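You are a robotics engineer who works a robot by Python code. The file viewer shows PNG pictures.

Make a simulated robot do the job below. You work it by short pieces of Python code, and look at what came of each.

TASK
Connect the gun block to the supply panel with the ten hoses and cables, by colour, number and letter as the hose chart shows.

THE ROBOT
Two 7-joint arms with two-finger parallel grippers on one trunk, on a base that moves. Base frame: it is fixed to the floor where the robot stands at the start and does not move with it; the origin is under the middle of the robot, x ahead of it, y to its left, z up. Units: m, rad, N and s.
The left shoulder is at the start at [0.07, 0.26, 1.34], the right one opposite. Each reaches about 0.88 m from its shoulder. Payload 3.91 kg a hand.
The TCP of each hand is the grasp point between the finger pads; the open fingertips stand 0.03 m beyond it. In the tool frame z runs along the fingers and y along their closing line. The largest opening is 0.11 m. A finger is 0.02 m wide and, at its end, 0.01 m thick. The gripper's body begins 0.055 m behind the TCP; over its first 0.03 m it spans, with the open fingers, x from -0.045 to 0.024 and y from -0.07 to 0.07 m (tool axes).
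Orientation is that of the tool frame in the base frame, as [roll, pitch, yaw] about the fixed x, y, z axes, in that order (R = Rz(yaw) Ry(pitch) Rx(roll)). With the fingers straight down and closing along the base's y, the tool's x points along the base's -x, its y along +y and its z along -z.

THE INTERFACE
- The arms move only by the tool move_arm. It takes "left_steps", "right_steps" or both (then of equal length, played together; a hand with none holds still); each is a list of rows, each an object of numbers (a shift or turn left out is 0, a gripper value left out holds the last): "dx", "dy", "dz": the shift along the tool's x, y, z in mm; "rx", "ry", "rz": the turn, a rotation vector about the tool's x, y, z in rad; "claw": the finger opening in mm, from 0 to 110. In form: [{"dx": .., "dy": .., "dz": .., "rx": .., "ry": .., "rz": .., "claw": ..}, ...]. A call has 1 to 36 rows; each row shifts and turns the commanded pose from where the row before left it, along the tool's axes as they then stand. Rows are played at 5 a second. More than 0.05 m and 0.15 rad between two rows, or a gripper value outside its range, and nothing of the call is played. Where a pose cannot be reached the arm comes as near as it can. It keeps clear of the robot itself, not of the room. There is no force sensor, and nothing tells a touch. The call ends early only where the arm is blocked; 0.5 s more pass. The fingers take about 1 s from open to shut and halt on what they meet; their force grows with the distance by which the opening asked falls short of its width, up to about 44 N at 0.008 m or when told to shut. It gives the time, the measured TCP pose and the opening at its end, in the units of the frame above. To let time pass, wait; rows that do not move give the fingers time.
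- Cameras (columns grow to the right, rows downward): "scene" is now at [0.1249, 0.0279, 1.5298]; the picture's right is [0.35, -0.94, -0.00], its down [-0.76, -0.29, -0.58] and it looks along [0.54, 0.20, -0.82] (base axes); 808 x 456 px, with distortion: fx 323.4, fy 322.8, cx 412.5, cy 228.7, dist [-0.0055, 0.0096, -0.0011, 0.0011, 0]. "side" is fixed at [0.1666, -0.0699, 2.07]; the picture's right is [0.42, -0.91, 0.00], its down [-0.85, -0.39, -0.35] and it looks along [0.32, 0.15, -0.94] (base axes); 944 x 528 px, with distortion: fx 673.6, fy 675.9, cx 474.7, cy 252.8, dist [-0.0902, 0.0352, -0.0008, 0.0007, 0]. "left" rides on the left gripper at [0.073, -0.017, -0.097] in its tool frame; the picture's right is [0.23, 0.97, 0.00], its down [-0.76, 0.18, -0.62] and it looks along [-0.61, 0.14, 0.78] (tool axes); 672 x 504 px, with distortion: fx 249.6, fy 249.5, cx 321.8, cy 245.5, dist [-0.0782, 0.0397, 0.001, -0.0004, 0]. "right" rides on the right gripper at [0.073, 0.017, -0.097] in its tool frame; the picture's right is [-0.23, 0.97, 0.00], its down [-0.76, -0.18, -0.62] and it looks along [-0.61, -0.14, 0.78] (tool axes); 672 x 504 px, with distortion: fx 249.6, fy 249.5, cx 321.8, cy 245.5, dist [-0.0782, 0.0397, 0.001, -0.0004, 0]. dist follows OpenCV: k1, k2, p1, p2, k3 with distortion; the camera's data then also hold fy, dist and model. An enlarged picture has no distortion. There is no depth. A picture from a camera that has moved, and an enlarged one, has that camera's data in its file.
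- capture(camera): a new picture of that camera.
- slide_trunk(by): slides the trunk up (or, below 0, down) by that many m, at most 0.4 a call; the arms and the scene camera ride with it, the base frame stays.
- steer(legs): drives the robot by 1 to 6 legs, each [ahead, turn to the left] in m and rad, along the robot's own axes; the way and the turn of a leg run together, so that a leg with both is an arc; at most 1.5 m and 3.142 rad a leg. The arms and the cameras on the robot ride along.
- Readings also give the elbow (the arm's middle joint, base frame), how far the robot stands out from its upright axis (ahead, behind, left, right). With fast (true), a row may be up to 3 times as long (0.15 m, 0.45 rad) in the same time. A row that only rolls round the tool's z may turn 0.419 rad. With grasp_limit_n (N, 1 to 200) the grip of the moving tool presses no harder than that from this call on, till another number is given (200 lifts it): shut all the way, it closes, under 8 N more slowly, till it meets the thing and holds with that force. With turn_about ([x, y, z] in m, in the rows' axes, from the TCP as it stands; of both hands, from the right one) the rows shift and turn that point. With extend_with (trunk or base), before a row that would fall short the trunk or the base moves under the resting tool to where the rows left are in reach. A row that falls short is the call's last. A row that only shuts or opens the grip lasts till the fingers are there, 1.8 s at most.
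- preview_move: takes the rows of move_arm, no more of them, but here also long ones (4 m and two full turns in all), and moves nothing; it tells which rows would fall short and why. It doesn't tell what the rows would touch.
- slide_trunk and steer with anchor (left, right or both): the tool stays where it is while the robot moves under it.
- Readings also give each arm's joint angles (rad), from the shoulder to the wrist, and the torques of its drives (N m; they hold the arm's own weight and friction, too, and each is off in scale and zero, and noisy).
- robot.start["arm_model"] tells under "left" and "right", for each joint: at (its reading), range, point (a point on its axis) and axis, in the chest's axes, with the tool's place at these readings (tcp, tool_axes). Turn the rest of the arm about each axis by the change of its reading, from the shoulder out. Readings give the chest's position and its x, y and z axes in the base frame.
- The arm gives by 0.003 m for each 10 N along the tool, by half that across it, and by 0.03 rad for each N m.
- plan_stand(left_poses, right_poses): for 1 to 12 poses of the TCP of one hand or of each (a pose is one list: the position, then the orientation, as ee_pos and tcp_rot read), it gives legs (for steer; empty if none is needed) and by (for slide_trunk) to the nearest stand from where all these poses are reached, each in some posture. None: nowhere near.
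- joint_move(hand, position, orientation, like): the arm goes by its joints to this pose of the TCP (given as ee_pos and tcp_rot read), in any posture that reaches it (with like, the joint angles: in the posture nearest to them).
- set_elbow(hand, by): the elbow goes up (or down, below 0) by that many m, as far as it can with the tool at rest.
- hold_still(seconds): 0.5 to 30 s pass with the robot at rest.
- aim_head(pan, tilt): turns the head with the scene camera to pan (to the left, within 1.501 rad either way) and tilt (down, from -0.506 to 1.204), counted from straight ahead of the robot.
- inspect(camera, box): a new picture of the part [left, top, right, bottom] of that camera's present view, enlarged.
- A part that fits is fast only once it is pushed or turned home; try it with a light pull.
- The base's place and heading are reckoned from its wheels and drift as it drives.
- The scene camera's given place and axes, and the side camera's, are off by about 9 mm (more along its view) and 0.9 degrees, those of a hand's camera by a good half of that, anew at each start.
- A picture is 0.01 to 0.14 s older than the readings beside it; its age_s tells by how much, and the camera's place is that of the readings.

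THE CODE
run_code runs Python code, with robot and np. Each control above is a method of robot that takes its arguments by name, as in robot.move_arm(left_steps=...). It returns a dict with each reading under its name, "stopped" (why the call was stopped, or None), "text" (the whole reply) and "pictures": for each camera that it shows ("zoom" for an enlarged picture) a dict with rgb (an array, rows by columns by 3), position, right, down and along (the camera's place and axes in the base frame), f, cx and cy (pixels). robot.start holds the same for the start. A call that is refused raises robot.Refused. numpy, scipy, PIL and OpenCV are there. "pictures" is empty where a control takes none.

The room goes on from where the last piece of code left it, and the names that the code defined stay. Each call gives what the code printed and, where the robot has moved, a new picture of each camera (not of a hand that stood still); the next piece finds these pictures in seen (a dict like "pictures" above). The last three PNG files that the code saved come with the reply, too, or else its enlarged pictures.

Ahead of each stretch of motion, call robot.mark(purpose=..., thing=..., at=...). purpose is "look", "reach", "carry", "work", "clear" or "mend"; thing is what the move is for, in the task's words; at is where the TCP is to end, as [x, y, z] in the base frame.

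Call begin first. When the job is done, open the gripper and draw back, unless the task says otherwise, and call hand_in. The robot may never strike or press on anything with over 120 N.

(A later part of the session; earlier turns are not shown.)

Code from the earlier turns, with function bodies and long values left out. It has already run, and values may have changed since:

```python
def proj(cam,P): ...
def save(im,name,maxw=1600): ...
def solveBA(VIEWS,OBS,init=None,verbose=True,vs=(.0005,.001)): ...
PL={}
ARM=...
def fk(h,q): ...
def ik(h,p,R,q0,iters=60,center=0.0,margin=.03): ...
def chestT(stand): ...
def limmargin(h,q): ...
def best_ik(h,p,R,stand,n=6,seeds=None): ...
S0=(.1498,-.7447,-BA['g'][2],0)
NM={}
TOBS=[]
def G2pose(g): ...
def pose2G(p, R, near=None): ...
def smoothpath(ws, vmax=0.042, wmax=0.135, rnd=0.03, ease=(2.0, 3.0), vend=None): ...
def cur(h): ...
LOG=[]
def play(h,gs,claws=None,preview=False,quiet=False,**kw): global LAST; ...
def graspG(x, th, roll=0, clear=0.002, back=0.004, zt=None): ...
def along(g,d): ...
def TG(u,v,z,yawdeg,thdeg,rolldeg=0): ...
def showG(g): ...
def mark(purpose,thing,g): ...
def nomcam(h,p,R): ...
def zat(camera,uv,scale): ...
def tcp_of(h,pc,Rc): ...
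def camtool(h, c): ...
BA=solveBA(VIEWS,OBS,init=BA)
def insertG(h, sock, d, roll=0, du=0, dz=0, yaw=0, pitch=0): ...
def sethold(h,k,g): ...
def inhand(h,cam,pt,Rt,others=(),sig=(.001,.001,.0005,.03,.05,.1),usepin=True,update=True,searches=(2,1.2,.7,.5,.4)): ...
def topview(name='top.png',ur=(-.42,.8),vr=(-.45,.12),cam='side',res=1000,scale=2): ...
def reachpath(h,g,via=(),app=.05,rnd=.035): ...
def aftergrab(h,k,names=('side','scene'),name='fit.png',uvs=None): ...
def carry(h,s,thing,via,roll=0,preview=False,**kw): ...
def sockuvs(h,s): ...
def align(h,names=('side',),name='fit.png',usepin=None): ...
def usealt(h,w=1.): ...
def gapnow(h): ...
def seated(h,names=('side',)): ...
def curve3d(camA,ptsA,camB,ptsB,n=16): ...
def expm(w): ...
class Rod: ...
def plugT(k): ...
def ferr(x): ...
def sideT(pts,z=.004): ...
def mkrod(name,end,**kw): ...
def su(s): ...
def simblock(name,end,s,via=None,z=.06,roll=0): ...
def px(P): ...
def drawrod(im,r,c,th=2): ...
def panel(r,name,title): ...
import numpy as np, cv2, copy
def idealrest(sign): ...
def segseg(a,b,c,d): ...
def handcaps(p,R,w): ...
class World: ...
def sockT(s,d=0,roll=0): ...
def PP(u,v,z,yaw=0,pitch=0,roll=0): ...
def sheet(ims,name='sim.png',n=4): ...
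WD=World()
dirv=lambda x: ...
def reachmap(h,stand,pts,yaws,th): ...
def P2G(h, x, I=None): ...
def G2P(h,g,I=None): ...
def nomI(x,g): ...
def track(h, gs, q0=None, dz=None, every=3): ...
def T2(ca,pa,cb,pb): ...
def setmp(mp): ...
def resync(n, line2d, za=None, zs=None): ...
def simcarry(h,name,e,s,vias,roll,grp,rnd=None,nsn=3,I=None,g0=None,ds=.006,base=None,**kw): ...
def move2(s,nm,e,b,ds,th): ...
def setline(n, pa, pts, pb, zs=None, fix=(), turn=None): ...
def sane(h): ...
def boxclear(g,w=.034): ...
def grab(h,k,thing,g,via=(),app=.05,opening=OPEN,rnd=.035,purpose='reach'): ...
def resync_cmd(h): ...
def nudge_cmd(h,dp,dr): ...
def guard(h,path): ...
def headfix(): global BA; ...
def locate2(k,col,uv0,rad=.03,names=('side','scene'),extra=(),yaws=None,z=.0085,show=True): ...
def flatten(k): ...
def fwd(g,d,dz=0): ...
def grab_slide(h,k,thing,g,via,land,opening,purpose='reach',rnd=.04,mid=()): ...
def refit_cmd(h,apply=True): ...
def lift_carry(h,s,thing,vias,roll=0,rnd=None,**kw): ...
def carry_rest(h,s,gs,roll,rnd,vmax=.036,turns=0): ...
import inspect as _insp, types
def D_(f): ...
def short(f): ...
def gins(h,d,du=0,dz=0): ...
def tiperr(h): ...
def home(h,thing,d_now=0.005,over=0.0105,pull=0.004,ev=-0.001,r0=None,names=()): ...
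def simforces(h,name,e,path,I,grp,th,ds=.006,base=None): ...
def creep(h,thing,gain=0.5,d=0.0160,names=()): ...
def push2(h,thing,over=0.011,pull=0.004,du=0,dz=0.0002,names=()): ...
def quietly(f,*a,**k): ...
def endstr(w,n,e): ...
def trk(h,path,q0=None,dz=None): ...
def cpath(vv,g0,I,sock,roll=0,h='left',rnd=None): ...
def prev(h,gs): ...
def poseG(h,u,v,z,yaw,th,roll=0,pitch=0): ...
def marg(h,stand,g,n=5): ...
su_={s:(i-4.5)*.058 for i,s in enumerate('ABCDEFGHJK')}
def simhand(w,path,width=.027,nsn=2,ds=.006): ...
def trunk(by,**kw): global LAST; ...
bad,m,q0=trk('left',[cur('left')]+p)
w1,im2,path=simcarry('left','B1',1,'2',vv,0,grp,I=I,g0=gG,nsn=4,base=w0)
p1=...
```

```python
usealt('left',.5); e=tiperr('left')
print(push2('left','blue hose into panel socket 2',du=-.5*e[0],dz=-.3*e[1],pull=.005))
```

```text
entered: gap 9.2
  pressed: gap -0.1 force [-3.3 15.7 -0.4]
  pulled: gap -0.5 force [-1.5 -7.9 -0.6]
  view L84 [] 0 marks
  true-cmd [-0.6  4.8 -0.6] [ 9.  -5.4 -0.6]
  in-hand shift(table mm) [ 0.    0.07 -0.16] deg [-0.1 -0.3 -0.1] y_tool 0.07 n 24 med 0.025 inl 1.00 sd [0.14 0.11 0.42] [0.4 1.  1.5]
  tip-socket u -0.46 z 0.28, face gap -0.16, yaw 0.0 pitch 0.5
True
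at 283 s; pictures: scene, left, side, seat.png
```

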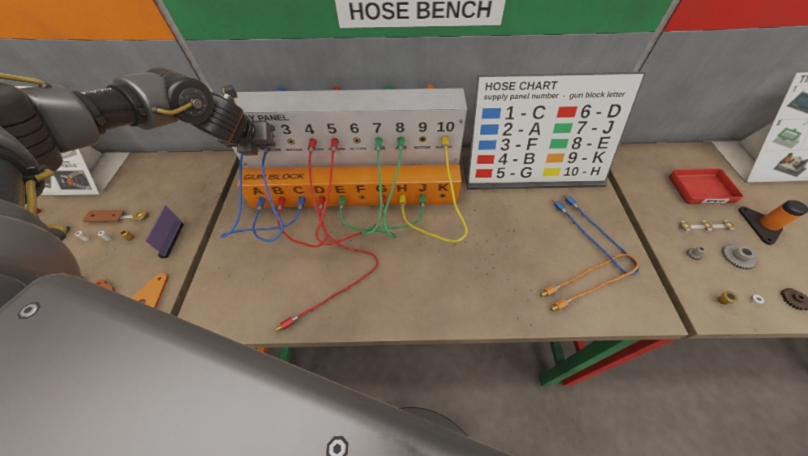

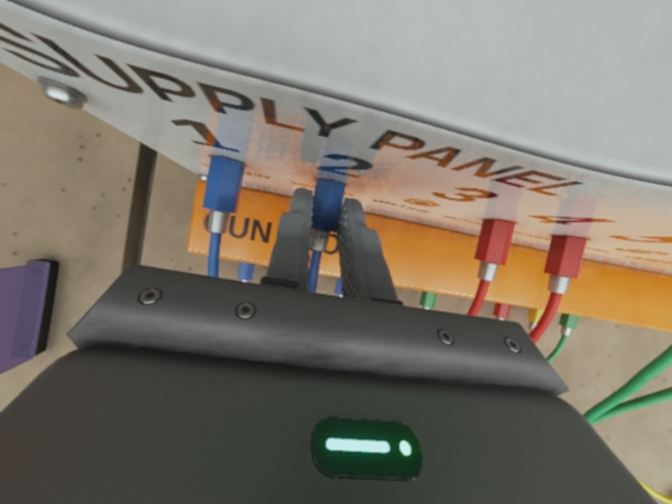

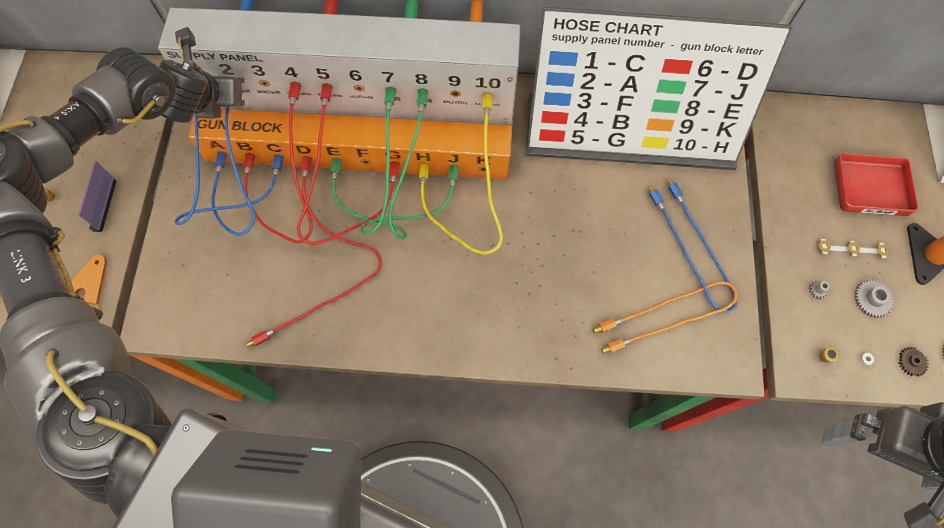

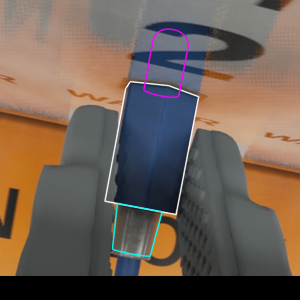

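```python
WD.merge(w1.only(['B1']))
z=zat('side',(690,275),4.5); save(z['rgb'],'z1.png')
z=zat('side',(720,295),10); save(z['rgb'],'z2.png')
T_left={'3':(su_['3'],.066,.19,0,42,0),'6':(su_['6'],.066,.19,0,42,0),'B3b':(.24,-.27,.008,-95,42,0),'B3b2':(.26,-.22,.008,-80,42,0),'mid':(0.0,-.23,.22,-40,42,0)}
T_right={'B3a':(.608,-.02,.008,28,40,0),'Ob':(.526,-.324,.008,115,30,0),'Ob40':(.526,-.324,.008,115,40,0),'Oa2':(.46,-.16,.008,-65,38,0),'R3b':(-.127,-.355,.008,123,42,0),'F':(su_['F'],-.003,.042,0,40,0),'F45':(su_['F'],-.003,.042,0,46,0),'K':(su_['K'],-.004,.042,0,38,22),'9':(su_['9'],.066,.19,0,42,0),'6':(su_['6'],.066,.19,0,42,0),'hiO':(.72,-.13,.56,90,35,0),'hiB':(.56,-.26,.56,20,40,0)}
for h,TT in (('left',T_left),('right',T_right)):
    print(h,'           ',' '.join('%5s'%k for k in TT))
    for hd in (10,14,18):
        for dz in (.075,0,-.07):
            st=(S0[0],S0[1],np.radians(hd),dz)
            print('hd %3d dz %5.2f '%(hd,dz),' '.join(('%5.2f'%m if (m:=marg(h,st,poseG(h,*v),n=7))>=0 else '   --') for v in TT.values()))
print(ARM['right']['rng'].round(2), LAST['right_joint angles'])
```

```text
left                 3     6   B3b  B3b2   mid
hd  10 dz  0.07   0.39  0.05  0.26  0.19  0.51
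hd  10 dz  0.00   0.55  0.22  0.36  0.31  0.42
hd  10 dz -0.07   0.56  0.24  0.42  0.35  0.36
hd  14 dz  0.07     --    --  0.13  0.05  0.58
hd  14 dz  0.00   0.32    --  0.26  0.20  0.48
hd  14 dz -0.07   0.40  0.08  0.32    --  0.44
hd  18 dz  0.07     --    --    --    --  0.64
hd  18 dz  0.00     --    --  0.15  0.08  0.55
hd  18 dz -0.07   0.23    --  0.22  0.16  0.50
right               B3a    Ob  Ob40   Oa2   R3b     F   F45     K     9     6   hiO   hiB
hd  10 dz  0.07   0.42  0.15  0.26  0.42  0.10    --    --  0.92  0.69    --    --  0.27
hd  10 dz  0.00   0.86  0.03  0.08  0.18  0.23  0.25  0.27  0.99  0.53  0.21    --  0.39
hd  10 dz -0.07   0.99  0.21  0.09  0.12  0.29  0.31  0.35  0.89  0.35  0.23    --  0.27
hd  14 dz  0.07   0.54  0.15  0.22  0.39  0.23  0.18  0.23  1.03  0.77  0.29    --  0.25
hd  14 dz  0.00   0.92  0.14  0.06  0.16  0.33  0.38  0.41  0.99  0.65  0.35    --  0.32
hd  14 dz -0.07   0.93  0.23  0.03  0.09  0.39  0.41  0.46  0.56  0.39  0.35    --  0.24
hd  18 dz  0.07   0.65  0.15  0.28  0.37  0.18  0.38  0.40  0.86  0.81  0.44  0.03  0.24
hd  18 dz  0.00   0.76  0.14  0.06  0.17  0.44  0.47  0.52  0.92  0.37  0.47    --  0.29
hd  18 dz -0.07   0.87  0.22  0.15    --  0.49  0.44  0.56  0.85  0.30  0.45    --  0.20
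[[-1.15  2.97]
 [-0.4   2.57]
 [-2.57  2.57]
 [ 0.03  2.51]
 [-1.47  1.47]
 [-2.01  2.01]
 [-3.    3.  ]] [-0.312, 2.213, 0.325, 2.04, -1.218, 0.508, 2.339]
at 283 s; pictures: z1.png, z2.png
```

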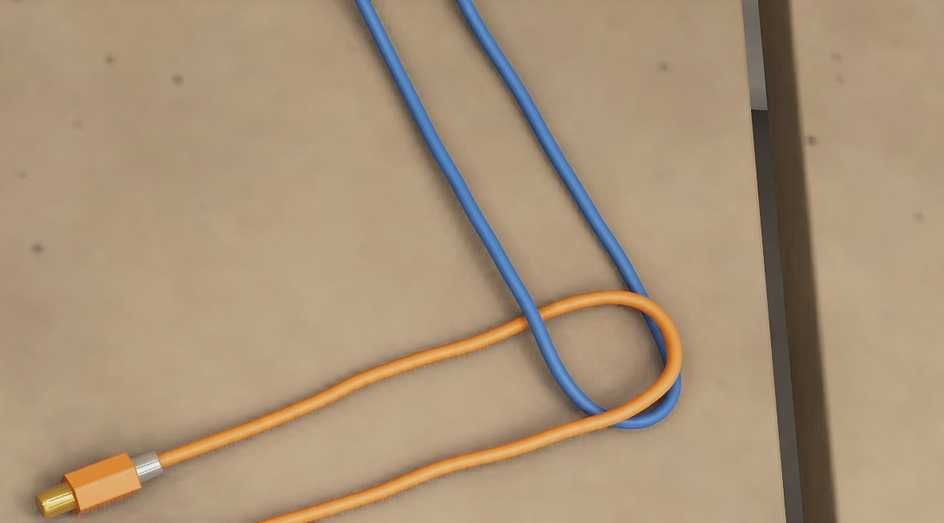

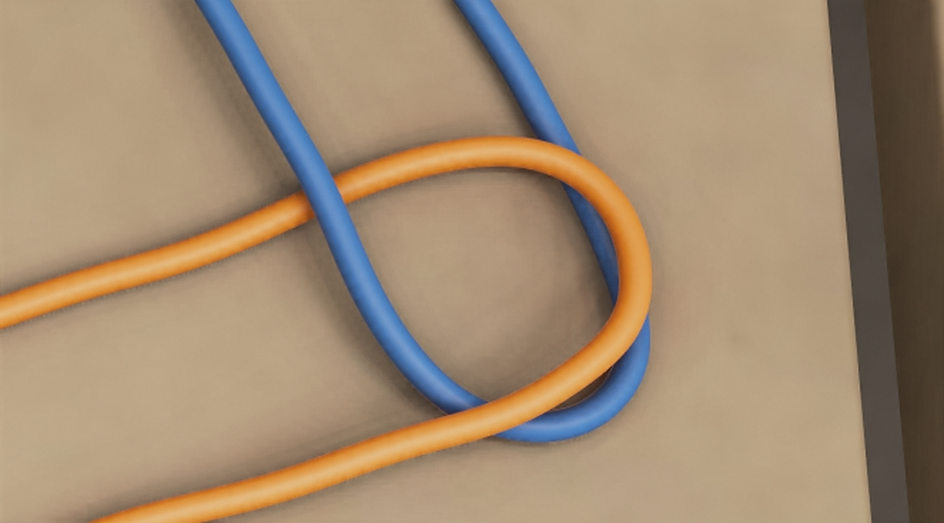

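```python
print(TOBS); print(NM); print({k:(v*1000).round(2) for k,v in BA.items() if isinstance(k,tuple) and k[0]=='m'})
for c in solveBA.__code__.co_consts:
    if isinstance(c,types.CodeType) and c.co_name in('res','vpose'): print('##',c.co_name,short(c))
print(short(solveBA)[:2600])
for f in (camtool,tcp_of,nomcam,zat,inhand,aftergrab,sockuvs): print('##',f.__name__,short(f))
```

```text
op* #4 op/ op+ call1 #1 op- op* call1 op* =>r 
 list0 =>ldtr, x idx #'tip' [] [] =>tp 
 TOBS GET_ITER: <L8> FOR_ITER:to L9 UNPACK_SEQUENCE: =>h =>sx =>sy =>w =>a, b =>s 
 x idx #'m' h tup2 [] [] =>m NM h [] UNPACK_SEQUENCE: =>t =>Rm np .array sx tp #0 [] op* sy w #2 op/ tp #1 [] op+ op* tp #2 [] list3 call1 t op- Rm m #None #3 BINARY_SLICE: op@ op- Rm Rot .from_rotvec m #3 #None BINARY_SLICE: call1 .as_matrix call0 op@ op@ =>ldq, tr q #0 [] q #2 [] op/ a op- s op/ q #1 [] q #2 [] op/ b op- s op/ list2 op+= =>tr JUMP_BACKWARD:to L8 
 <L9> END_FOR: ; 
 np .concatenate r list1 pri GET_ITER: LOAD_FAST_AND_CLEAR:k LOAD_FAST_AND_CLEAR:m LOAD_FAST_AND_CLEAR:s list0 GET_ITER: <L10> FOR_ITER:to L11 UNPACK_SEQUENCE: =>k =>m =>lds, x idx k [] [] m op- s op/ LIST_APPEND: JUMP_BACKWARD:to L10 <L11> END_FOR: ; =>s =>m =>k op+ tr list1 op+ call1 RET ; =>k RERAISE: ; =>s =>m =>k RERAISE:
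MAKE_CELL:VIEWS MAKE_CELL:OBS MAKE_CELL:init MAKE_CELL:Sp MAKE_CELL:approx_derivative MAKE_CELL:grp MAKE_CELL:idx MAKE_CELL:pri MAKE_CELL:res MAKE_CELL:used MAKE_CELL:vpose MAKE_CELL:x0 
 #0 #('lil_matrix',) IMPORT_NAME:scipy.sparse IMPORT_FROM:lil_matrix =>lil_matrix ; 
 BUILD_MAP: =>idx list0 =>x0 list0 =>pri 
 #(None, None) idx init pri x0 tup4 #<code object add at 0x55782b3a6090, file "<string>", line 11> MAKE_FUNCTION: SET_FUNCTION_ATTRIBUTE:closure SET_FUNCTION_ATTRIBUTE:defaults =>add 
 add #'g' list0 #(0.645, 0.42, 0.36, 0.06, 0.88, 1.02, 0.06, 0, 0.838) LIST_EXTEND: list0 #(1, 1, 1, 1, 1, 1, 1, 0.01, 1) LIST_EXTEND: call3 ; 
 CAMS GET_ITER: <L1> FOR_ITER:to L4 =>c 
 c #('scene', 'side') CONTAINS_OP: ifnotto L2 #(0.006, 0.009) JUMP_FORWARD:to L3 <L2> #(0.003, 0.005) <L3> =>s 
 add #'m' c tup2 np .zeros #6 call1 s #0 [] list1 #3 op* s #1 [] list1 #3 op* op+ call3 ; JUMP_BACKWARD:to L1 
 <L4> END_FOR: ; 
 set #<code object <genexpr> at 0x7fb4dafe6d30, file "<string>", line 21> MAKE_FUNCTION: OBS GET_ITER: call0 call1 =>used 
 VIEWS .items call0 GET_ITER: <L5> FOR_ITER:to L10 UNPACK_SEQUENCE: =>k, V 
 k used CONTAINS_OP: ifnotto L6 JUMP_BACKWARD:to L5 
 <L6> V #'cam' [] #'side' cmpbool(!=) ifnotto L7 add #'v' k tup2 np .zeros #6 call1 vs #0 [] list1 #3 op* vs #1 [] list1 #3 op* op+ call3 ; 
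 <L7> V #'ep' [] ifto L8 JUMP_BACKWARD:to L5 <L8> #'e' V #'ep' [] tup2 idx CONTAINS_OP: ifto L9 JUMP_BACKWARD:to L5 <L9> add #'e' V #'ep' [] tup2 np .zeros #3 call1 list0 #(0.05, 0.05, 0.05) LIST_EXTEND: call3 ; JUMP_BACKWARD:to L5 
 <L10> END_FOR: ; 
 OBS GET_ITER: <L11> FOR_ITER:to L14 =>o 
 o #1 [] #0 [] #'k' cmpbool(==) ifto L12 JUMP_BACKWARD:to L11 <L12> o #1 [] idx CONTAINS_OP: ifto L13 JUMP_BACKWARD:to L11 
 <L13> VIEWS o #0 [] [] =>ldV, V #'R' [] np .array o #2 [] o #3 [] #1 list3 call1 op@ =>ldd, V #'p' [] d #0.838 V #'p' [] #2 [] op- op* d #2 [] op/ op+ =>ldp, add o #1 [] p #None #2 BINARY_SLICE: call2 ; JUMP_BACKWARD:to L11 
 <L14> END_FOR: ; 
 add #'tip' list0 #(0.01, 0, 0.03) LIST_EXTEND: list0 #(0.0004, 0.0005, 0.0004) LIST_EXTEND: call3 ; 
 np .array x0 call1 =>x0 
 VIEWS idx tup2 #<code object vpose at 0x55782b3a1030, file "<string>", line 31> MAKE_FUNCTION: SET_FUNCTION_ATTRIBUTE:closure =>vpose 
 OBS idx pri used vpose tup5 #<code object res at 0x55782b3a8730, file "<string>", line 38> MAKE_FUNCTION: SET_FUNCTION_ATTRIBUTE:closure =>res 
 #2 len OBS call1 op* sum #<code object <genexpr> at 0x7fb4dafec9c0, file "<string>", line 52> MAKE_FUNCTION: pri GET_ITER: call0 call1 op+ #2 len TOBS call1 op* op+ =>ldn, lil_matrix n len x0 call1 tup2 int #('
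## camtool BA #'m' h tup2 [] =>m withpose c NM h [] #0 [] NM h [] #1 [] m #None #3 BINARY_SLICE: op@ op+ NM h [] #1 [] Rot .from_rotvec m #3 #None BINARY_SLICE: call1 .as_matrix call0 op@ call3 RET
## tcp_of BA #'m' h tup2 [] =>ldm, Rc NM h [] #1 [] Rot .from_rotvec m #3 #None BINARY_SLICE: call1 .as_matrix call0 op@ .T op@ =>ldRt, pc Rt NM h [] #0 [] NM h [] #1 [] m #None #3 BINARY_SLICE: op@ op+ op@ op- Rt tup2 RET
## nomcam p, R NM h [] #0 [] op@ op+ R NM h [] #1 [] op@ tup2 RET
## zat #(944, 528) #(808, 456) #(672, 504) #(672, 504) #('side', 'scene', 'left', 'right') BUILD_CONST_KEY_MAP: camera [] UNPACK_SEQUENCE: =>W, H W, scale op/ H, scale op/ =>hh, w 
 int np .clip uv #0 [] w #2 op/ op- #0 W, w op- call3 call1 =>x int np .clip uv #1 [] hh #2 op/ op- #0 H, hh op- call3 call1 =>y 
 robot .inspect camera, x y int x, w op+ call1 int y, hh op+ call1 list4 #('camera', 'box') callkw2 #'pictures' [] #'zoom' [] RET
## inhand INH h [] =>I x_of pt, Rt I #'c' [] op@ op+ Rt, I #'R' [] op@ call2 =>x0 LAST h #'_grip_width' op+ [] =>w 
 cam list1 list others call1 op+ =>cams fingerpolys cam, pt Rt, w call4 list1 others GET_ITER: LOAD_FAST_AND_CLEAR:c list0 GET_ITER: <L1> FOR_ITER:to L2 =>c fingerpolys c, pt Rt, w call4 bodypolys c, pt Rt call3 op+ LIST_APPEND: JUMP_BACKWARD:to L1 <L2> END_FOR: ; =>c op+ =>occ 
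 fitplug cams, I #'col' [] x0, sig searches, occ usepin #('searches', 'occ', 'usepin') callkw7 UNPACK_SEQUENCE: =>x =>inf 
 inf #'un' [] #None #2 BINARY_SLICE: UNPACK_SEQUENCE: =>c =>R #<code object <lambda> at 0x7fb4dafef110, file "<string>", line 31> MAKE_FUNCTION: =>tip 
 print #'  in-hand shift(table mm)' c, x0 #None #3 BINARY_SLICE: op- tf call0 #1 [] op@ #1000.0 op* .round #2 call1 #'deg' np .degrees x #3 #None BINARY_SLICE: x0 #3 #None BINARY_SLICE: op- call1 .round #1 call1 #'y_tool %.2f' c, pt op- Rt #None #None BUILD_SLICE: #1 tup2 [] op@ #1000.0 op* op% #'n' inf #'n' [] #'med %.3f inl %.2f' inf #'med' [] inf #'inl' [] tup2 op% #'sd' inf #'sd' [] #None #3 BINARY_SLICE: #1000.0 op* .round #2 call1 np .degrees inf #'sd' [] #3 #None BINARY_SLICE: call1 .round #1 call1 call11 ; 
 update ifnotto L3 Rt .T c, pt op- op@ I #'c' []= Rt .T R op@ I #'R' []= 
 <L3> inf I #'fit' []= c, x0 #None #3 BINARY_SLICE: op- I #'shift' []= c R cams GET_ITER: LOAD_FAST_AND_CLEAR:cm list0 GET_ITER: <L4> FOR_ITER:to L5 =>cm drawplug cm c R I #'col' [] #300 #0.036 #('size', 'half') callkw6 LIST_APPEND: JUMP_BACKWARD:to L4 <L5> END_FOR: ; =>cm tup3 RET ; =>c RERAISE: ; =>cm RERAISE:
## aftergrab h #'left' cmpbool(==) ifnotto L1 #325 JUMP_FORWARD:to L2 <L1> #318 <L2> =>cx 
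 handview h, cx #205 tup2 list1 uvs ifto L3 ; list0 #((130, 120), (330, 70), (540, 120)) LIST_EXTEND: <L3> op+ list0 #(4, 2.6, 2.6, 2.6) LIST_EXTEND: call3 UNPACK_SEQUENCE: =>cams, pt =>Rt 
 PL k [] #'x' [] =>x INH h [] =>ldI, Rt .T x #None #3 BINARY_SLICE: pt op- op@ =>c #0 c #1 []= c, I #'c' []= 
 pose2G pt, Rt x #3 [] #('near',) callkw3 =>ldgt, Rt .T plugR gt #3 [] x #4 [] gt #5 [] call3 op@ I #'R' []= 
 names GET_ITER: LOAD_FAST_AND_CLEAR:n list0 GET_ITER: <L4> FOR_ITER:to L5 =>n fixcam fixedzoom n, x #None #3 BINARY_SLICE: call2 n call2 LIST_APPEND: JUMP_BACKWARD:to L4 <L5> END_FOR: ; =>oth =>n 
 inhand h, cams #0 [] pt, Rt oth #(0.001, 0.001, 0.0003, 0.008, 0.015, 0.05) #('sig',) callkw6 UNPACK_SEQUENCE: =>c, R =>ims save np .hstack ims call1 name call2 ; 
 print #'  in tool: c' I #'c' [] #1000.0 op* .round #2 call1 #'tilt to axis %.1f' np .degrees np .arctan2 I #'R' [] #(2, 0) [] I #'R' [] #(0, 0) [] call2 call1 op% #'pad below axis %.1f' np .array list0 #(-0.01, 0, 0.03) LIST_EXTEND: call1 I #'c' [] op- np .eye #3 call1 np .outer I #'R' [] #None #None BUILD_SLICE: #0 tup2 [] I #'R' [] #None #None BUILD_SLICE: #0 tup2 [] call2 op- neg op@ np .array I #'R' [] #(2, 0) [] #0 I #'R' [] #(0, 0) [] neg list3 call1 op@ #1000.0 op* op% #'skew %.1f' np .degrees I #'R' [] #(1, 0) [] call1 op% #'grip %.1f' LAST h #'_grip_width' op+ [] #1000.0 op* op% call6 ; 
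 cams RET ; =>n RERAISE:
## sockuvs G2pose CG h [] call1 UNPACK_SEQUENCE: =>p, R fixcam withpose P0 h [] list1 nomcam h, p R call3 LIST_EXTEND: CALL_INTRINSIC_1:INTRINSIC_LIST_TO_TUPLE CALL_FUNCTION_EX: h call2 =>cam tf call0 #1 [] =>Rt list0 =>out 
 #(-0.085, 0.085) GET_ITER: <L1> FOR_ITER:to L2 =>du 
 proj cam sockpos BA #'g' [] s call2 Rt #None #None BUILD_SLICE: #0 tup2 [] du op* op+ call2 #0 [] =>lduv, out .append tuple np .clip uv #0 #0 list2 #672 #504 list2 call3 call1 call1 ; JUMP_BACKWARD:to L1 
 <L2> END_FOR: ; 
 out RET
at 283 s; pictures: none, as the robot has not moved
```

```python
print([tuple(np.round(v,4) if not isinstance(v,str) else v for v in t) for t in TOBS])
print({k:(v*1000).round(2) for k,v in BA.items() if isinstance(k,tuple) and k[0]=='m'})
print(NM['left'][0],NM['right'][0]); print(NM['left'][1],NM['right'][1])
print({k:v for k,v in BA['sd'].items() if k in (('m','right'),('m','left'),'tip')} if isinstance(BA.get('sd'),dict) else BA.get('sd','')[:5], BA.get('tip'))
zl=zat('right',(215,245),6); zr=zat('right',(440,205),6)
ims=[]
w=LAST['right_grip_width']
for z in (zl,zr):
    c=camtool('right',z); im=z['rgb'].copy()
    for sx in (-1,1):
        for sy in (-1,1):
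            for yy in (0,.01):
                uv=proj(c,np.array([sx*.01,sy*(w/2+yy),.03]))[0]; cv2.circle(im,tuple(int(round(a)) for a in uv),3,(255,0,0) if yy==0 else (0,255,0),1)
    ims.append(im)
save(np.hstack(ims),'z.png')
```

```text
[('left', np.int64(1), np.int64(-1), np.float64(0.11), np.float64(-0.3766), np.float64(-0.2935), np.float64(0.001)), ('left', np.int64(-1), np.int64(-1), np.float64(0.11), np.float64(-0.3766), np.float64(-0.1637), np.float64(0.001)), ('left', np.int64(1), np.int64(1), np.float64(0.11), np.float64(0.3942), np.float64(-0.1301), np.float64(0.001)), ('left', np.int64(-1), np.int64(1), np.float64(0.11), np.float64(0.3379), np.float64(-0.0279), np.float64(0.001)), ('right', np.int64(1), np.int64(-1), np.float64(0.11), np.float64(-0.3759), np.float64(-0.1048), np.float64(0.001)), ('right', np.int64(-1), np.int64(-1), np.float64(0.11), np.float64(-0.3213), np.float64(-0.0059), np.float64(0.001)), ('right', np.int64(1), np.int64(1), np.float64(0.11), np.float64(0.3922), np.float64(-0.2684), np.float64(0.0011)), ('right', np.int64(-1), np.int64(1), np.float64(0.11), np.float64(0.3922), np.float64(-0.1378), np.float64(0.0011))]
{('m', 'scene'): array([-1.58,  2.75,  0.91,  0.46,  3.5 , 14.12]), ('m', 'side'): array([ 4.85,  5.26,  6.88, -0.53,  5.91, -1.5 ]), ('m', 'left'): array([-2.15,  1.35, -0.25, -0.5 , -0.24,  1.92]), ('m', 'right'): array([ 1.06, -2.93, -0.7 , -5.25, -7.5 , -0.61])}
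[ 0.073 -0.017 -0.097] [ 0.073  0.017 -0.097]
[[ 0.22843129 -0.76123688 -0.6069082 ]
 [ 0.97356004  0.17861284  0.14240192]
 [ 0.         -0.62339062  0.78191056]] [[-0.22843129 -0.76123688 -0.6069082 ]
 [ 0.97356004 -0.17861284 -0.14240192]
 [ 0.         -0.62339062  0.78191056]]
{('m', 'left'): array([0.00009083, 0.00015196, 0.00044263, 0.00062926, 0.00036433, 0.00038162]), ('m', 'right'): array([0.0002067 , 0.00024308, 0.00049447, 0.00127427, 0.00113985, 0.00091294]), 'tip': array([0.00006758, 0.00019408, 0.00022946])} [0.00986312 0.00032742 0.02920331]
at 283 s; pictures: z.png
```

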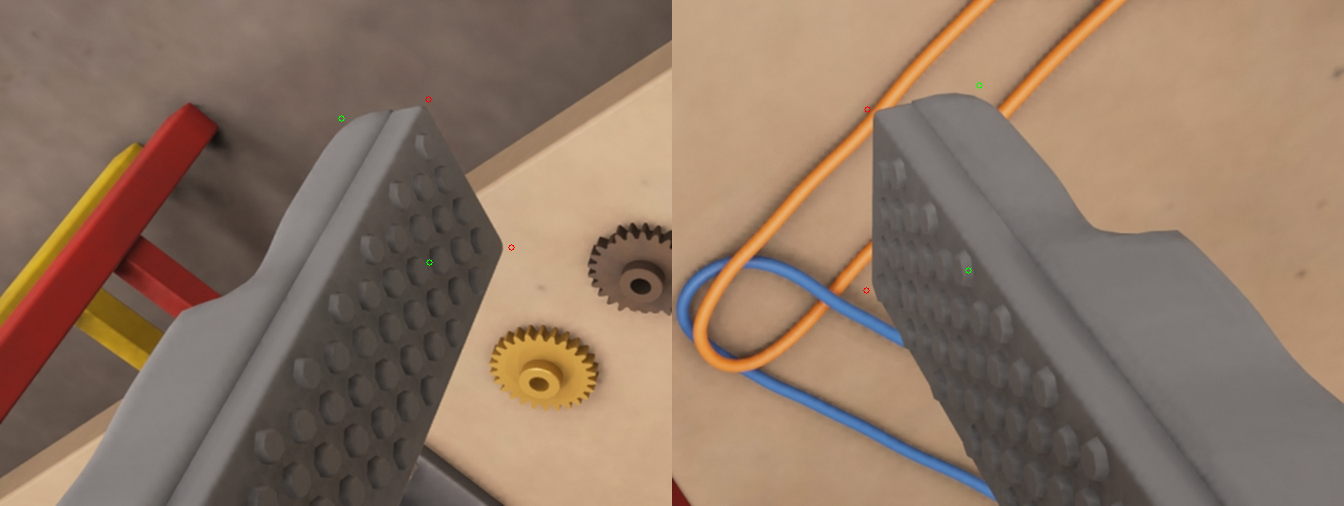

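```python
def trk2(h,path,q0,stand,show=False):
    pc,Rc=chestT(stand); q=np.array(q0,float); out=[]; bad=0
    for g in path:
        p,R=G2pose(g); q,e,P=ik(h,(p-pc)@Rc,Rc.T@R,q,iters=24,center=.08); m=limmargin(h,q)
        out.append((m.min(),m.argmin()+1,e>.002)); bad+=e>.002
    if show: print(' '.join('%s%d:%.2f'%('!'*int(b),j,m) for m,j,b in out[::2]))
    m=min(out); return int(bad),'%d:%.2f'%(m[1],m[0]),q
def poseat(h,q,stand,near=0):
    pc,Rc=chestT(stand); t,Rf=fk(h,q)[:2]; return pose2G(pc+Rc@t,Rc@Rf,near=near)
S1=(S0[0],S0[1],np.radians(12.5),0.0)
qR=np.array(LAST['right_joint angles'])
gR=poseat('right',qR,S1,near=3.7); print(showG(gR))
locate2('B3a','blue',(0.608,-0.020),0.012,show=False); ia=locate2('B3b','blue',(0.647,-0.002),0.012,show=False)
locate2('Ob','orange',(0.526,-0.324),0.012,show=False); locate2('Oa','orange',(0.510,-0.288),0.012,show=False)
for k in ('B3a','B3b','Oa','Ob'): PL[k]['x'][2]=BA['g'][8]+.0083; PL[k]['x'][4]=0
x=PL['B3a']['x']
for th in (38,42,46):
    gG=graspG(x,np.radians(th),back=.005); I=nomI(x,gG)
    p=smoothpath([gR,TG(0.64,-0.14,0.20,45,th*.8),along(gG,-.05),gG],rnd=.06,ease=(1.5,4.5))
    b,m,q0=trk2('right',p,qR,S1,True); print(th,b,m,q0.round(2),len(p))
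    vv=[PP(0.61,-0.025,0.08,27),PP(0.63,-0.13,0.55,15),PP(0.50,-0.22,0.57,0),PP(0.30,-0.21,0.33,0),PP(0.04,-0.15,0.25,0),PP(0.029,-0.075,0.06,0)]
    print(trk2('right',cpath(vv,gG,I,'F',0,'right'),q0,S1,True))
```

```text
(array([ 531.9, -251.4,  393.7]), array([192.6,  -0.1,  -0. ]))
  scores [1.68, 1.54]
  B3a [607.3 -20.    7.9] [27.5 -0.2 -1.1] n 320 med 0.041 inl 0.90 sd [0.07 0.04 0.08]
  scores [1.67, 1.53]
  B3b [646.4  -1.8   8. ] [26.8 -0.1 -1.2] n 319 med 0.038 inl 0.97 sd [0.07 0.04 0.08]
  scores [1.09, 1.07]
  Ob [ 525.1 -324.4    8.4] [114.4  -0.6   0.2] n 314 med 0.103 inl 0.81 sd [0.09 0.05 0.24]
  scores [1.15, 1.12]
  Oa [ 509.4 -287.3    8.2] [114.7  -0.2   0.3] n 311 med 0.079 inl 0.98 sd [0.1  0.05 0.24]
5:0.29 2:0.30 7:0.24 7:0.06 !7:0.03 !7:0.03 !7:0.03 !7:0.03 !7:0.03 !7:0.03 !7:0.03 !7:0.03 !7:0.03 !7:0.03
38 19 7:0.03 [-1.12  1.95  0.53  0.63 -1.35  1.24  2.97] 27
!7:0.03 !7:0.03 !7:0.03 !7:0.03 !7:0.03 !7:0.03 !7:0.03 !7:0.03 !7:0.03 !2:0.03 !2:0.03 !2:0.03 !2:0.03 !2:0.03 !7:0.03 !2:0.03 !2:0.03 !2:0.03 !2:0.03 !2:0.03 !2:0.03 !2:0.03 !2:0.03
(46, '2:0.03', array([-1.12192   ,  2.53563   ,  0.26413725,  0.99054576, -1.43608   ,  1.97713   ,  2.97197   ]))
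5:0.29 2:0.30 7:0.24 7:0.07 !7:0.03 !7:0.03 !7:0.03 !7:0.03 !7:0.03 !7:0.03 !7:0.03 !7:0.03 !7:0.03 !7:0.03
42 19 7:0.03 [-1.12  1.84  0.82  0.72 -1.44  1.01  2.97] 27
!7:0.03 !7:0.03 !7:0.03 !7:0.03 !7:0.03 !7:0.03 !7:0.03 !7:0.03 !7:0.03 !2:0.03 !2:0.03 !2:0.03 !2:0.03 !2:0.03 !7:0.03 !7:0.03 !2:0.03 !2:0.03 !2:0.03 !2:0.03 !2:0.03 !2:0.03 !2:0.03
(46, '2:0.03', array([-1.12192   ,  2.53563   ,  0.27987213,  0.9795455 , -1.43608   ,  1.97713   ,  2.97197   ]))
5:0.29 2:0.30 7:0.27 7:0.10 7:0.03 !7:0.03 !7:0.03 !7:0.03 !7:0.03 !7:0.03 !7:0.03 !7:0.03 !7:0.03 !7:0.03
46 19 7:0.03 [-1.12  1.81  0.86  0.74 -1.44  0.99  2.97] 28
!7:0.03 !7:0.03 !7:0.03 !7:0.03 !7:0.03 !7:0.03 !7:0.03 !7:0.03 !7:0.03 !2:0.03 !2:0.03 !2:0.03 !2:0.03 !7:0.03 !7:0.03 !7:0.03 !2:0.03 !2:0.03 !2:0.03 !2:0.03 !2:0.03 !2:0.03 !2:0.03
(46, '2:0.03', array([-1.12192   ,  2.53563   ,  0.29583318,  0.96866154, -1.43608   ,  1.97713   ,  2.97197   ]))
at 283 s; pictures: 785_zoom.png, 786_zoom.png, 788_zoom.png
```

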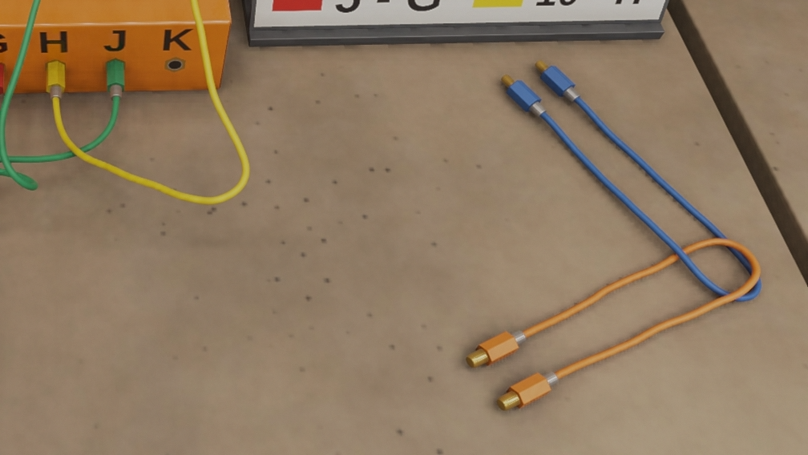

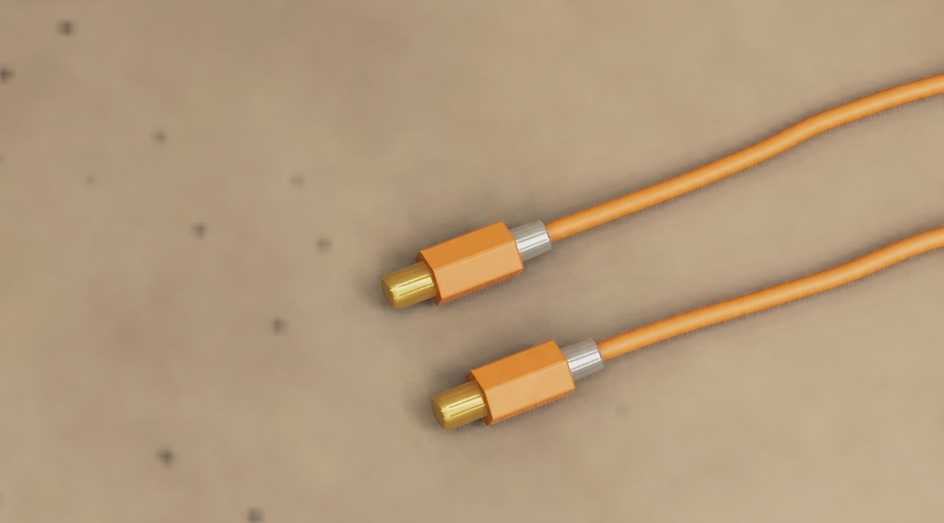

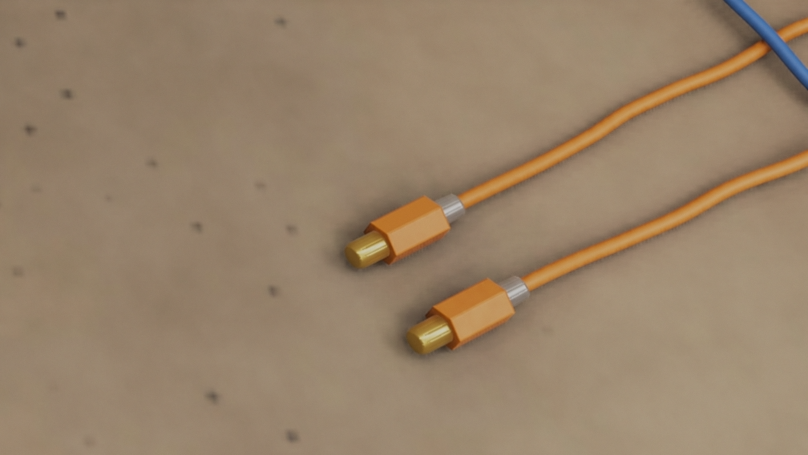

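```python
gR=poseat('right',qR,S1,near=-2.6); print(showG(gR))
for th in (38,42,46):
    gG=graspG(x,np.radians(th),back=.005); I=nomI(x,gG)
    p=smoothpath([gR,TG(0.64,-0.14,0.20,10,th*.7),along(gG,-.05),gG],rnd=.06,ease=(1.5,4.5))
    b,m,q0=trk2('right',p,qR,S1,True); print(th,b,m,q0.round(2),len(p))
    vv=[PP(0.61,-0.025,0.08,27),PP(0.63,-0.13,0.55,15),PP(0.50,-0.22,0.57,0),PP(0.30,-0.21,0.33,0),PP(0.04,-0.15,0.25,0),PP(0.029,-0.075,0.06,0)]
    print(trk2('right',cpath(vv,gG,I,'F',0,'right'),q0,S1,True))
```

```text
(array([ 531.9, -251.4,  393.7]), array([-167.4,   -0.1,   -0. ]))
5:0.30 2:0.28 2:0.25 2:0.23 2:0.22 2:0.23 2:0.25 2:0.30 2:0.36 2:0.44 1:0.50 1:0.50 1:0.23 !1:0.03 !1:0.03 !1:0.03
38 6 1:0.03 [-1.12  2.13 -0.01  1.48  0.2   0.09 -1.26] 31
!1:0.03 !1:0.03 1:0.03 1:0.37 2:0.45 2:0.41 2:0.36 2:0.31 2:0.25 2:0.23 2:0.20 4:0.17 4:0.06 !2:0.03 !2:0.03 !2:0.03 !2:0.03 !2:0.03 !2:0.03 !2:0.03 !2:0.03 !2:0.03 !2:0.03
(24, '2:0.03', array([-1.12192   ,  2.53563   ,  0.58969497,  1.97938688, -0.21144473, -0.39140795, -0.37626378]))
5:0.30 2:0.27 2:0.24 2:0.22 2:0.21 2:0.22 2:0.24 2:0.29 2:0.36 2:0.45 1:0.52 1:0.54 1:0.24 !1:0.03 !1:0.03 !1:0.03
42 6 1:0.03 [-1.12  2.1  -0.01  1.48  0.25  0.08 -1.29] 31
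!1:0.03 !1:0.03 !1:0.03 1:0.32 2:0.35 2:0.31 2:0.27 2:0.23 2:0.19 2:0.19 2:0.18 4:0.12 !2:0.03 !2:0.03 !2:0.03 !2:0.03 !2:0.03 !2:0.03 !2:0.03 !2:0.03 !2:0.03 !2:0.03 !2:0.03
(27, '2:0.03', array([-1.12192   ,  2.53563   ,  0.75790476,  2.0143901 , -0.49303636, -0.42390707, -0.28778548]))
5:0.30 2:0.27 2:0.23 2:0.21 2:0.20 2:0.21 2:0.23 2:0.28 2:0.36 2:0.46 1:0.54 1:0.57 1:0.24 !1:0.03 !1:0.03 !1:0.03
46 6 1:0.03 [-1.12  2.04  0.03  1.49  0.26  0.04 -1.27] 31
!1:0.03 !1:0.03 !1:0.03 1:0.38 2:0.53 2:0.46 2:0.39 2:0.32 2:0.27 2:0.24 2:0.20 4:0.07 !2:0.03 !2:0.03 !2:0.03 !2:0.03 !2:0.03 !2:0.03 !2:0.03 !2:0.03 !2:0.03 !2:0.03 !2:0.03
(28, '2:0.03', array([-1.12192   ,  2.53563   ,  0.57637717,  2.00542889, -0.17699916, -0.48506369, -0.43041508]))
at 283 s; pictures: none, as the robot has not moved
```

```python
th=42; gG=graspG(x,np.radians(th),back=.005); I=nomI(x,gG)
p_,R_p=G2pose(gG); sols=[]
for i in range(14):
    b=best_ik('right',p_,R_p,S1,n=1)
    if b and not any(np.abs(b[1]-s[1]).max()<.3 for s in sols): sols.append(b)
vv=[PP(0.61,-0.025,0.08,27),PP(0.63,-0.13,0.55,15),PP(0.50,-0.22,0.57,0),PP(0.30,-0.21,0.33,0),PP(0.04,-0.15,0.25,0),PP(0.029,-0.075,0.06,0)]
for b in sols:
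    print('%.2f'%b[0],b[1].round(2),'elbow',b[2].round(2)); print(trk2('right',cpath(vv,gG,I,'F',0,'right'),b[1],S1,True))
print([ (round(l[2]['clock']),np.round(l[2]['left_joint angles'],2).tolist()) for l in LOG[:4]], robot.start['left_joint angles'])
```

```text
0.90 [ 0.73  1.04 -1.1   0.93 -0.46  0.22 -2.05] elbow [ 0.22 -0.57 -0.15]
4:0.93 5:0.93 5:0.83 5:0.70 5:0.52 5:0.28 5:0.04 5:0.03 !1:0.03 !1:0.03 !1:0.03 5:0.04 !3:0.03 !3:0.03 !3:0.03 4:0.10 3:0.25 5:0.30 2:0.21 2:0.21 2:0.23 2:0.25 2:0.26
(11, '1:0.03', array([ 1.29375497, -0.13581778, -1.9669138 ,  0.81149985, -0.83976952, -0.64803911, -0.43379634]))
0.52 [ 0.54  0.9  -0.41  0.82 -0.81  0.   -2.48] elbow [ 0.22 -0.55 -0.2 ]
7:0.56 5:0.62 5:0.56 5:0.49 5:0.38 5:0.19 5:0.04 5:0.03 !1:0.03 !1:0.03 !1:0.03 5:0.04 !3:0.03 !3:0.03 !3:0.03 4:0.10 3:0.25 5:0.30 2:0.21 2:0.21 2:0.23 2:0.25 2:0.26
(11, '1:0.03', array([ 1.29375497, -0.13581778, -1.9669138 ,  0.81149985, -0.83976952, -0.64803911, -0.43379634]))
0.93 [ 0.91  1.07 -1.53  0.97 -0.24  0.27 -1.81] elbow [ 0.23 -0.58 -0.13]
4:0.96 3:1.07 5:0.96 5:0.78 5:0.56 5:0.32 5:0.05 5:0.03 !1:0.03 !1:0.03 !1:0.03 5:0.04 !3:0.03 !3:0.03 !3:0.03 4:0.10 3:0.25 5:0.30 2:0.21 2:0.21 2:0.23 2:0.25 2:0.26
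(11, '1:0.03', array([ 1.29375497, -0.13581778, -1.9669138 ,  0.81149985, -0.83976952, -0.64803911, -0.43379634]))
0.46 [ 1.13  0.41  1.9   0.71  1.01 -0.87  0.24] elbow [ 0.37 -0.44 -0.15]
5:0.43 5:0.19 5:0.06 5:0.11 5:0.20 5:0.28 5:0.32 5:0.33 1:0.25 1:0.22 2:0.12 2:0.03 3:0.03 !3:0.03 !3:0.03 !3:0.03 !3:0.03 !3:0.03 !3:0.03 !3:0.03 !2:0.03 !2:0.03 !2:0.03
(21, '3:0.03', array([ 1.1857632 , -0.37143   ,  1.6458253 ,  0.06491   ,  0.68523443,  0.44755531,  1.9290698 ]))
0.64 [ 0.92  0.24  1.45  0.9   0.59 -1.29  0.95] elbow [ 0.36 -0.38 -0.21]
2:0.64 6:0.51 6:0.25 6:0.04 !6:0.03 !6:0.03 !6:0.03 !6:0.03 !6:0.03 !6:0.03 !4:0.03 !4:0.03 !4:0.03 !4:0.03 !4:0.03 !3:0.03 !3:0.03 !3:0.03 !3:0.03 !3:0.03 !3:0.03 !3:0.03 !3:0.03
(39, '3:0.03', array([ 1.10103595, -0.37143   ,  2.53563   ,  1.36610109, -1.43608   , -1.62225633,  2.4015126 ]))
0.57 [ 0.63  0.35  1.2   0.83 -0.78 -1.2   2.43] elbow [ 0.28 -0.42 -0.27]
7:0.59 6:0.52 6:0.25 6:0.07 !6:0.03 !6:0.03 !6:0.03 !6:0.03 !6:0.03 !6:0.03 !4:0.03 !4:0.03 !4:0.03 !4:0.03 !4:0.03 !3:0.03 !3:0.03 !3:0.03 !3:0.03 !3:0.03 !3:0.03 !3:0.03 !3:0.03
(39, '3:0.03', array([ 1.10103595, -0.37143   ,  2.53563   ,  1.36610109, -1.43608   , -1.62225633,  2.4015126 ]))
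0.67 [ 0.7   0.27  1.32  0.92 -0.5  -1.32  2.09] elbow [ 0.31 -0.39 -0.27]
2:0.66 6:0.47 6:0.26 6:0.09 !6:0.03 !6:0.03 !6:0.03 !6:0.03 !6:0.03 !6:0.03 !4:0.03 !4:0.03 !4:0.03 !4:0.03 !4:0.03 !3:0.03 !3:0.03 !3:0.03 !3:0.03 !3:0.03 !3:0.03 !3:0.03 !3:0.03
(39, '3:0.03', array([ 1.10103595, -0.37143   ,  2.53563   ,  1.36610109, -1.43608   , -1.62225633,  2.4015126 ]))
[(6, [1.32, 1.49, -2.33, 1.84, 0.17, -0.18, -1.74]), (8, [1.08, 1.37, -2.12, 1.71, 0.19, -0.18, -1.69]), (10, [1.14, 1.28, -1.97, 1.7, -0.04, -0.66, -1.17]), (11, [1.14, 1.24, -1.96, 1.64, -0.06, -0.63, -1.15])] [1.962, 0.703, -1.901, 1.709, -1.459, 0.283, 2.543]
at 283 s; pictures: none, as the robot has not moved
```

```python
S1h=(S0[0],S0[1],np.radians(12.5),0.075)
b=best_ik('right',p_,R_p,S1h,n=1,seeds=[np.array([0.9,1.07,-1.5,.97,-.24,.27,-1.8])]); print(b); qB=b[1]
def ppath(h,g0,vv,I,rnd=.05,**k): return smoothpath([g0]+[P2G(h,v,I) for v in vv],rnd=rnd,vmax=.036,**k)
for (u2,v2_) in ((0.52,-0.22),(0.55,-0.17),(0.50,-0.13)):
  for pit in (0,15,30):
    out=[]
    for yw in (0,25,50):
      for ro in (0,20):
        vv=[PP(0.61,-0.025,0.08,27),PP(0.65,-0.11,0.54,27,pit,ro),PP(u2,v2_,0.555,yw,pit,ro)]
        out.append('%d/%s'%trk2('right',ppath('right',gG,vv,I),qB,S1h)[:2])
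    print(u2,v2_,pit,out)
```

```text
(np.float64(0.5274958972189269), array([ 0.79300842,  0.85002066, -1.52617388,  0.5624059 , -0.12739598,  0.45623541, -1.83319021]), array([ 0.26532316, -0.52393738, -0.19040163]))
0.52 -0.22 0 ['6/1:0.03', '5/1:0.03', '5/1:0.03', '4/1:0.03', '5/1:0.03', '0/1:0.03']
0.52 -0.22 15 ['2/2:0.03', '0/4:0.03', '0/4:0.17', '0/4:0.30', '0/5:0.40', '0/5:0.30']
0.52 -0.22 30 ['3/4:0.03', '3/4:0.03', '0/4:0.10', '0/4:0.17', '0/4:0.41', '0/4:0.49']
0.55 -0.17 0 ['3/1:0.03', '0/1:0.03', '0/5:0.03', '0/5:0.03', '0/5:0.03', '0/5:0.03']
0.55 -0.17 15 ['2/1:0.03', '0/5:0.24', '0/5:0.38', '0/5:0.37', '0/5:0.32', '0/5:0.12']
0.55 -0.17 30 ['0/4:0.04', '0/4:0.09', '0/4:0.29', '0/4:0.37', '0/4:0.60', '0/4:0.60']
0.5 -0.13 0 ['0/5:0.03', '0/5:0.03', '0/5:0.03', '0/5:0.03', '0/5:0.03', '0/5:0.03']
0.5 -0.13 15 ['0/5:0.03', '0/5:0.08', '0/5:0.22', '0/5:0.37', '0/5:0.28', '0/5:0.20']
0.5 -0.13 30 ['0/5:0.04', '0/4:0.11', '0/4:0.29', '0/4:0.36', '0/4:0.60', '0/4:0.60']
at 283 s; pictures: none, as the robot has not moved
```

```python
topview(ur=(0.45,0.82),vr=(-0.38,0.06),res=2200,scale=3)
iB=WD.names.index('B3'); iO=WD.names.index('O')
print(np.round(WD.x[iB]*1000).astype(int).tolist()); print(np.round(WD.x[iO]*1000).astype(int).tolist())
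```

```text
[620, -44, 8]
[533, -276, 8]
at 283 s; pictures: top.png
```

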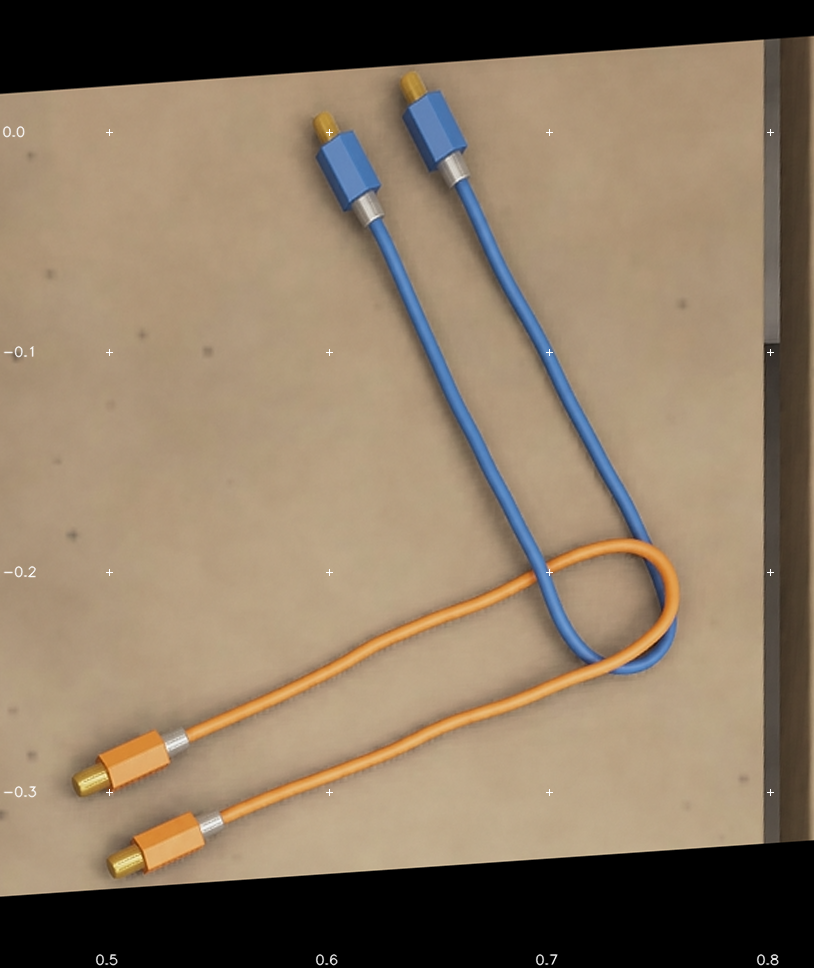

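```python
setline('B3',plugT('B3a'),[(0.635,-0.07,.006),(0.66,-0.125,.005),(0.683,-0.172,.008),(0.697,-0.20,.0095),(0.705,-0.222,.006),(0.72,-0.239,.0033),(0.738,-0.243),(0.753,-0.232),(0.753,-0.21),(0.743,-0.185),(0.722,-0.145),(0.70,-0.10),(0.675,-0.055,.005)],plugT('B3b'))
setline('O',plugT('Oa'),[(0.56,-0.263,.006),(0.62,-0.233),(0.67,-0.213),(0.697,-0.20),(0.72,-0.191,.006),(0.742,-0.190,.0095),(0.755,-0.205,.0098),(0.748,-0.227,.0098),(0.722,-0.241,.0095),(0.69,-0.256,.006),(0.65,-0.27),(0.58,-0.298,.005)],plugT('Ob'))
w0=WD.only(['B3','O']); w0.settle(10); WD.merge(w0); w0.tell()
def simpath(h,name,e,path,I,w,nsn=4,ds=.006):
    th_=np.arctan2(I['R'][2,0],I['R'][0,0]); ims=[]; fs=[]
    for ch in np.array_split(np.arange(len(path)),nsn):
        for i in ch:
            w.maxf=0; w.move2(name,e,G2P(h,path[i],I).copy(),ds,th_); fs.append(round(float(w.maxf),1))
        ims.append(w.draw())
    return ims,fs
allims=[]
for k,vv in {'a':[PP(0.61,-0.03,0.08,27),PP(0.68,-0.11,0.42,30,10),PP(0.66,-0.15,0.57,35,15),PP(0.54,-0.19,0.57,35,15)],
             'b':[PP(0.61,-0.03,0.08,27),PP(0.60,-0.10,0.40,30,10),PP(0.56,-0.17,0.565,35,15),PP(0.50,-0.17,0.57,35,15)],
             'c':[PP(0.61,-0.03,0.08,27),PP(0.56,-0.08,0.35,25,5),PP(0.50,-0.10,0.56,25,15),PP(0.46,-0.10,0.57,25,15)]}.items():
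    w=WD.only(['B3','O']); path=ppath('right',gG,vv,I)
    ims,fs=simpath('right','B3',0,path,I,w,nsn=8); allims+=[i[:,250:] for i in ims]
    w.settle(10); print(k,endstr(w,'B3',1),endstr(w,'O',0),endstr(w,'O',1),max(fs),trk2('right',path,qB,S1h)[:2])
sheet(allims,n=8)
```

```text
B3 [607 -21   8] [27  0  0] | [647  -2   8] [29  0  0]
  O [ 510 -287    8] [116   1   1] | [ 525 -325    8] [114   0   1]
a ( 601 -211  77) yaw  -52 pit -86 ( 550 -229  41) yaw -105 pit -90 ( 572 -255  41) yaw  -27 pit -90 0.7 (0, '5:0.33')
b ( 557 -225 109) yaw  -29 pit -86 ( 495 -291   8) yaw  139 pit  -0 ( 529 -313   8) yaw  152 pit   0 0.5 (0, '5:0.28')
c ( 506 -164 109) yaw  -35 pit -86 ( 488 -294   8) yaw  155 pit   0 ( 522 -312   8) yaw  155 pit   0 0.3 (0, '5:0.18')
at 283 s; pictures: sim.png
```

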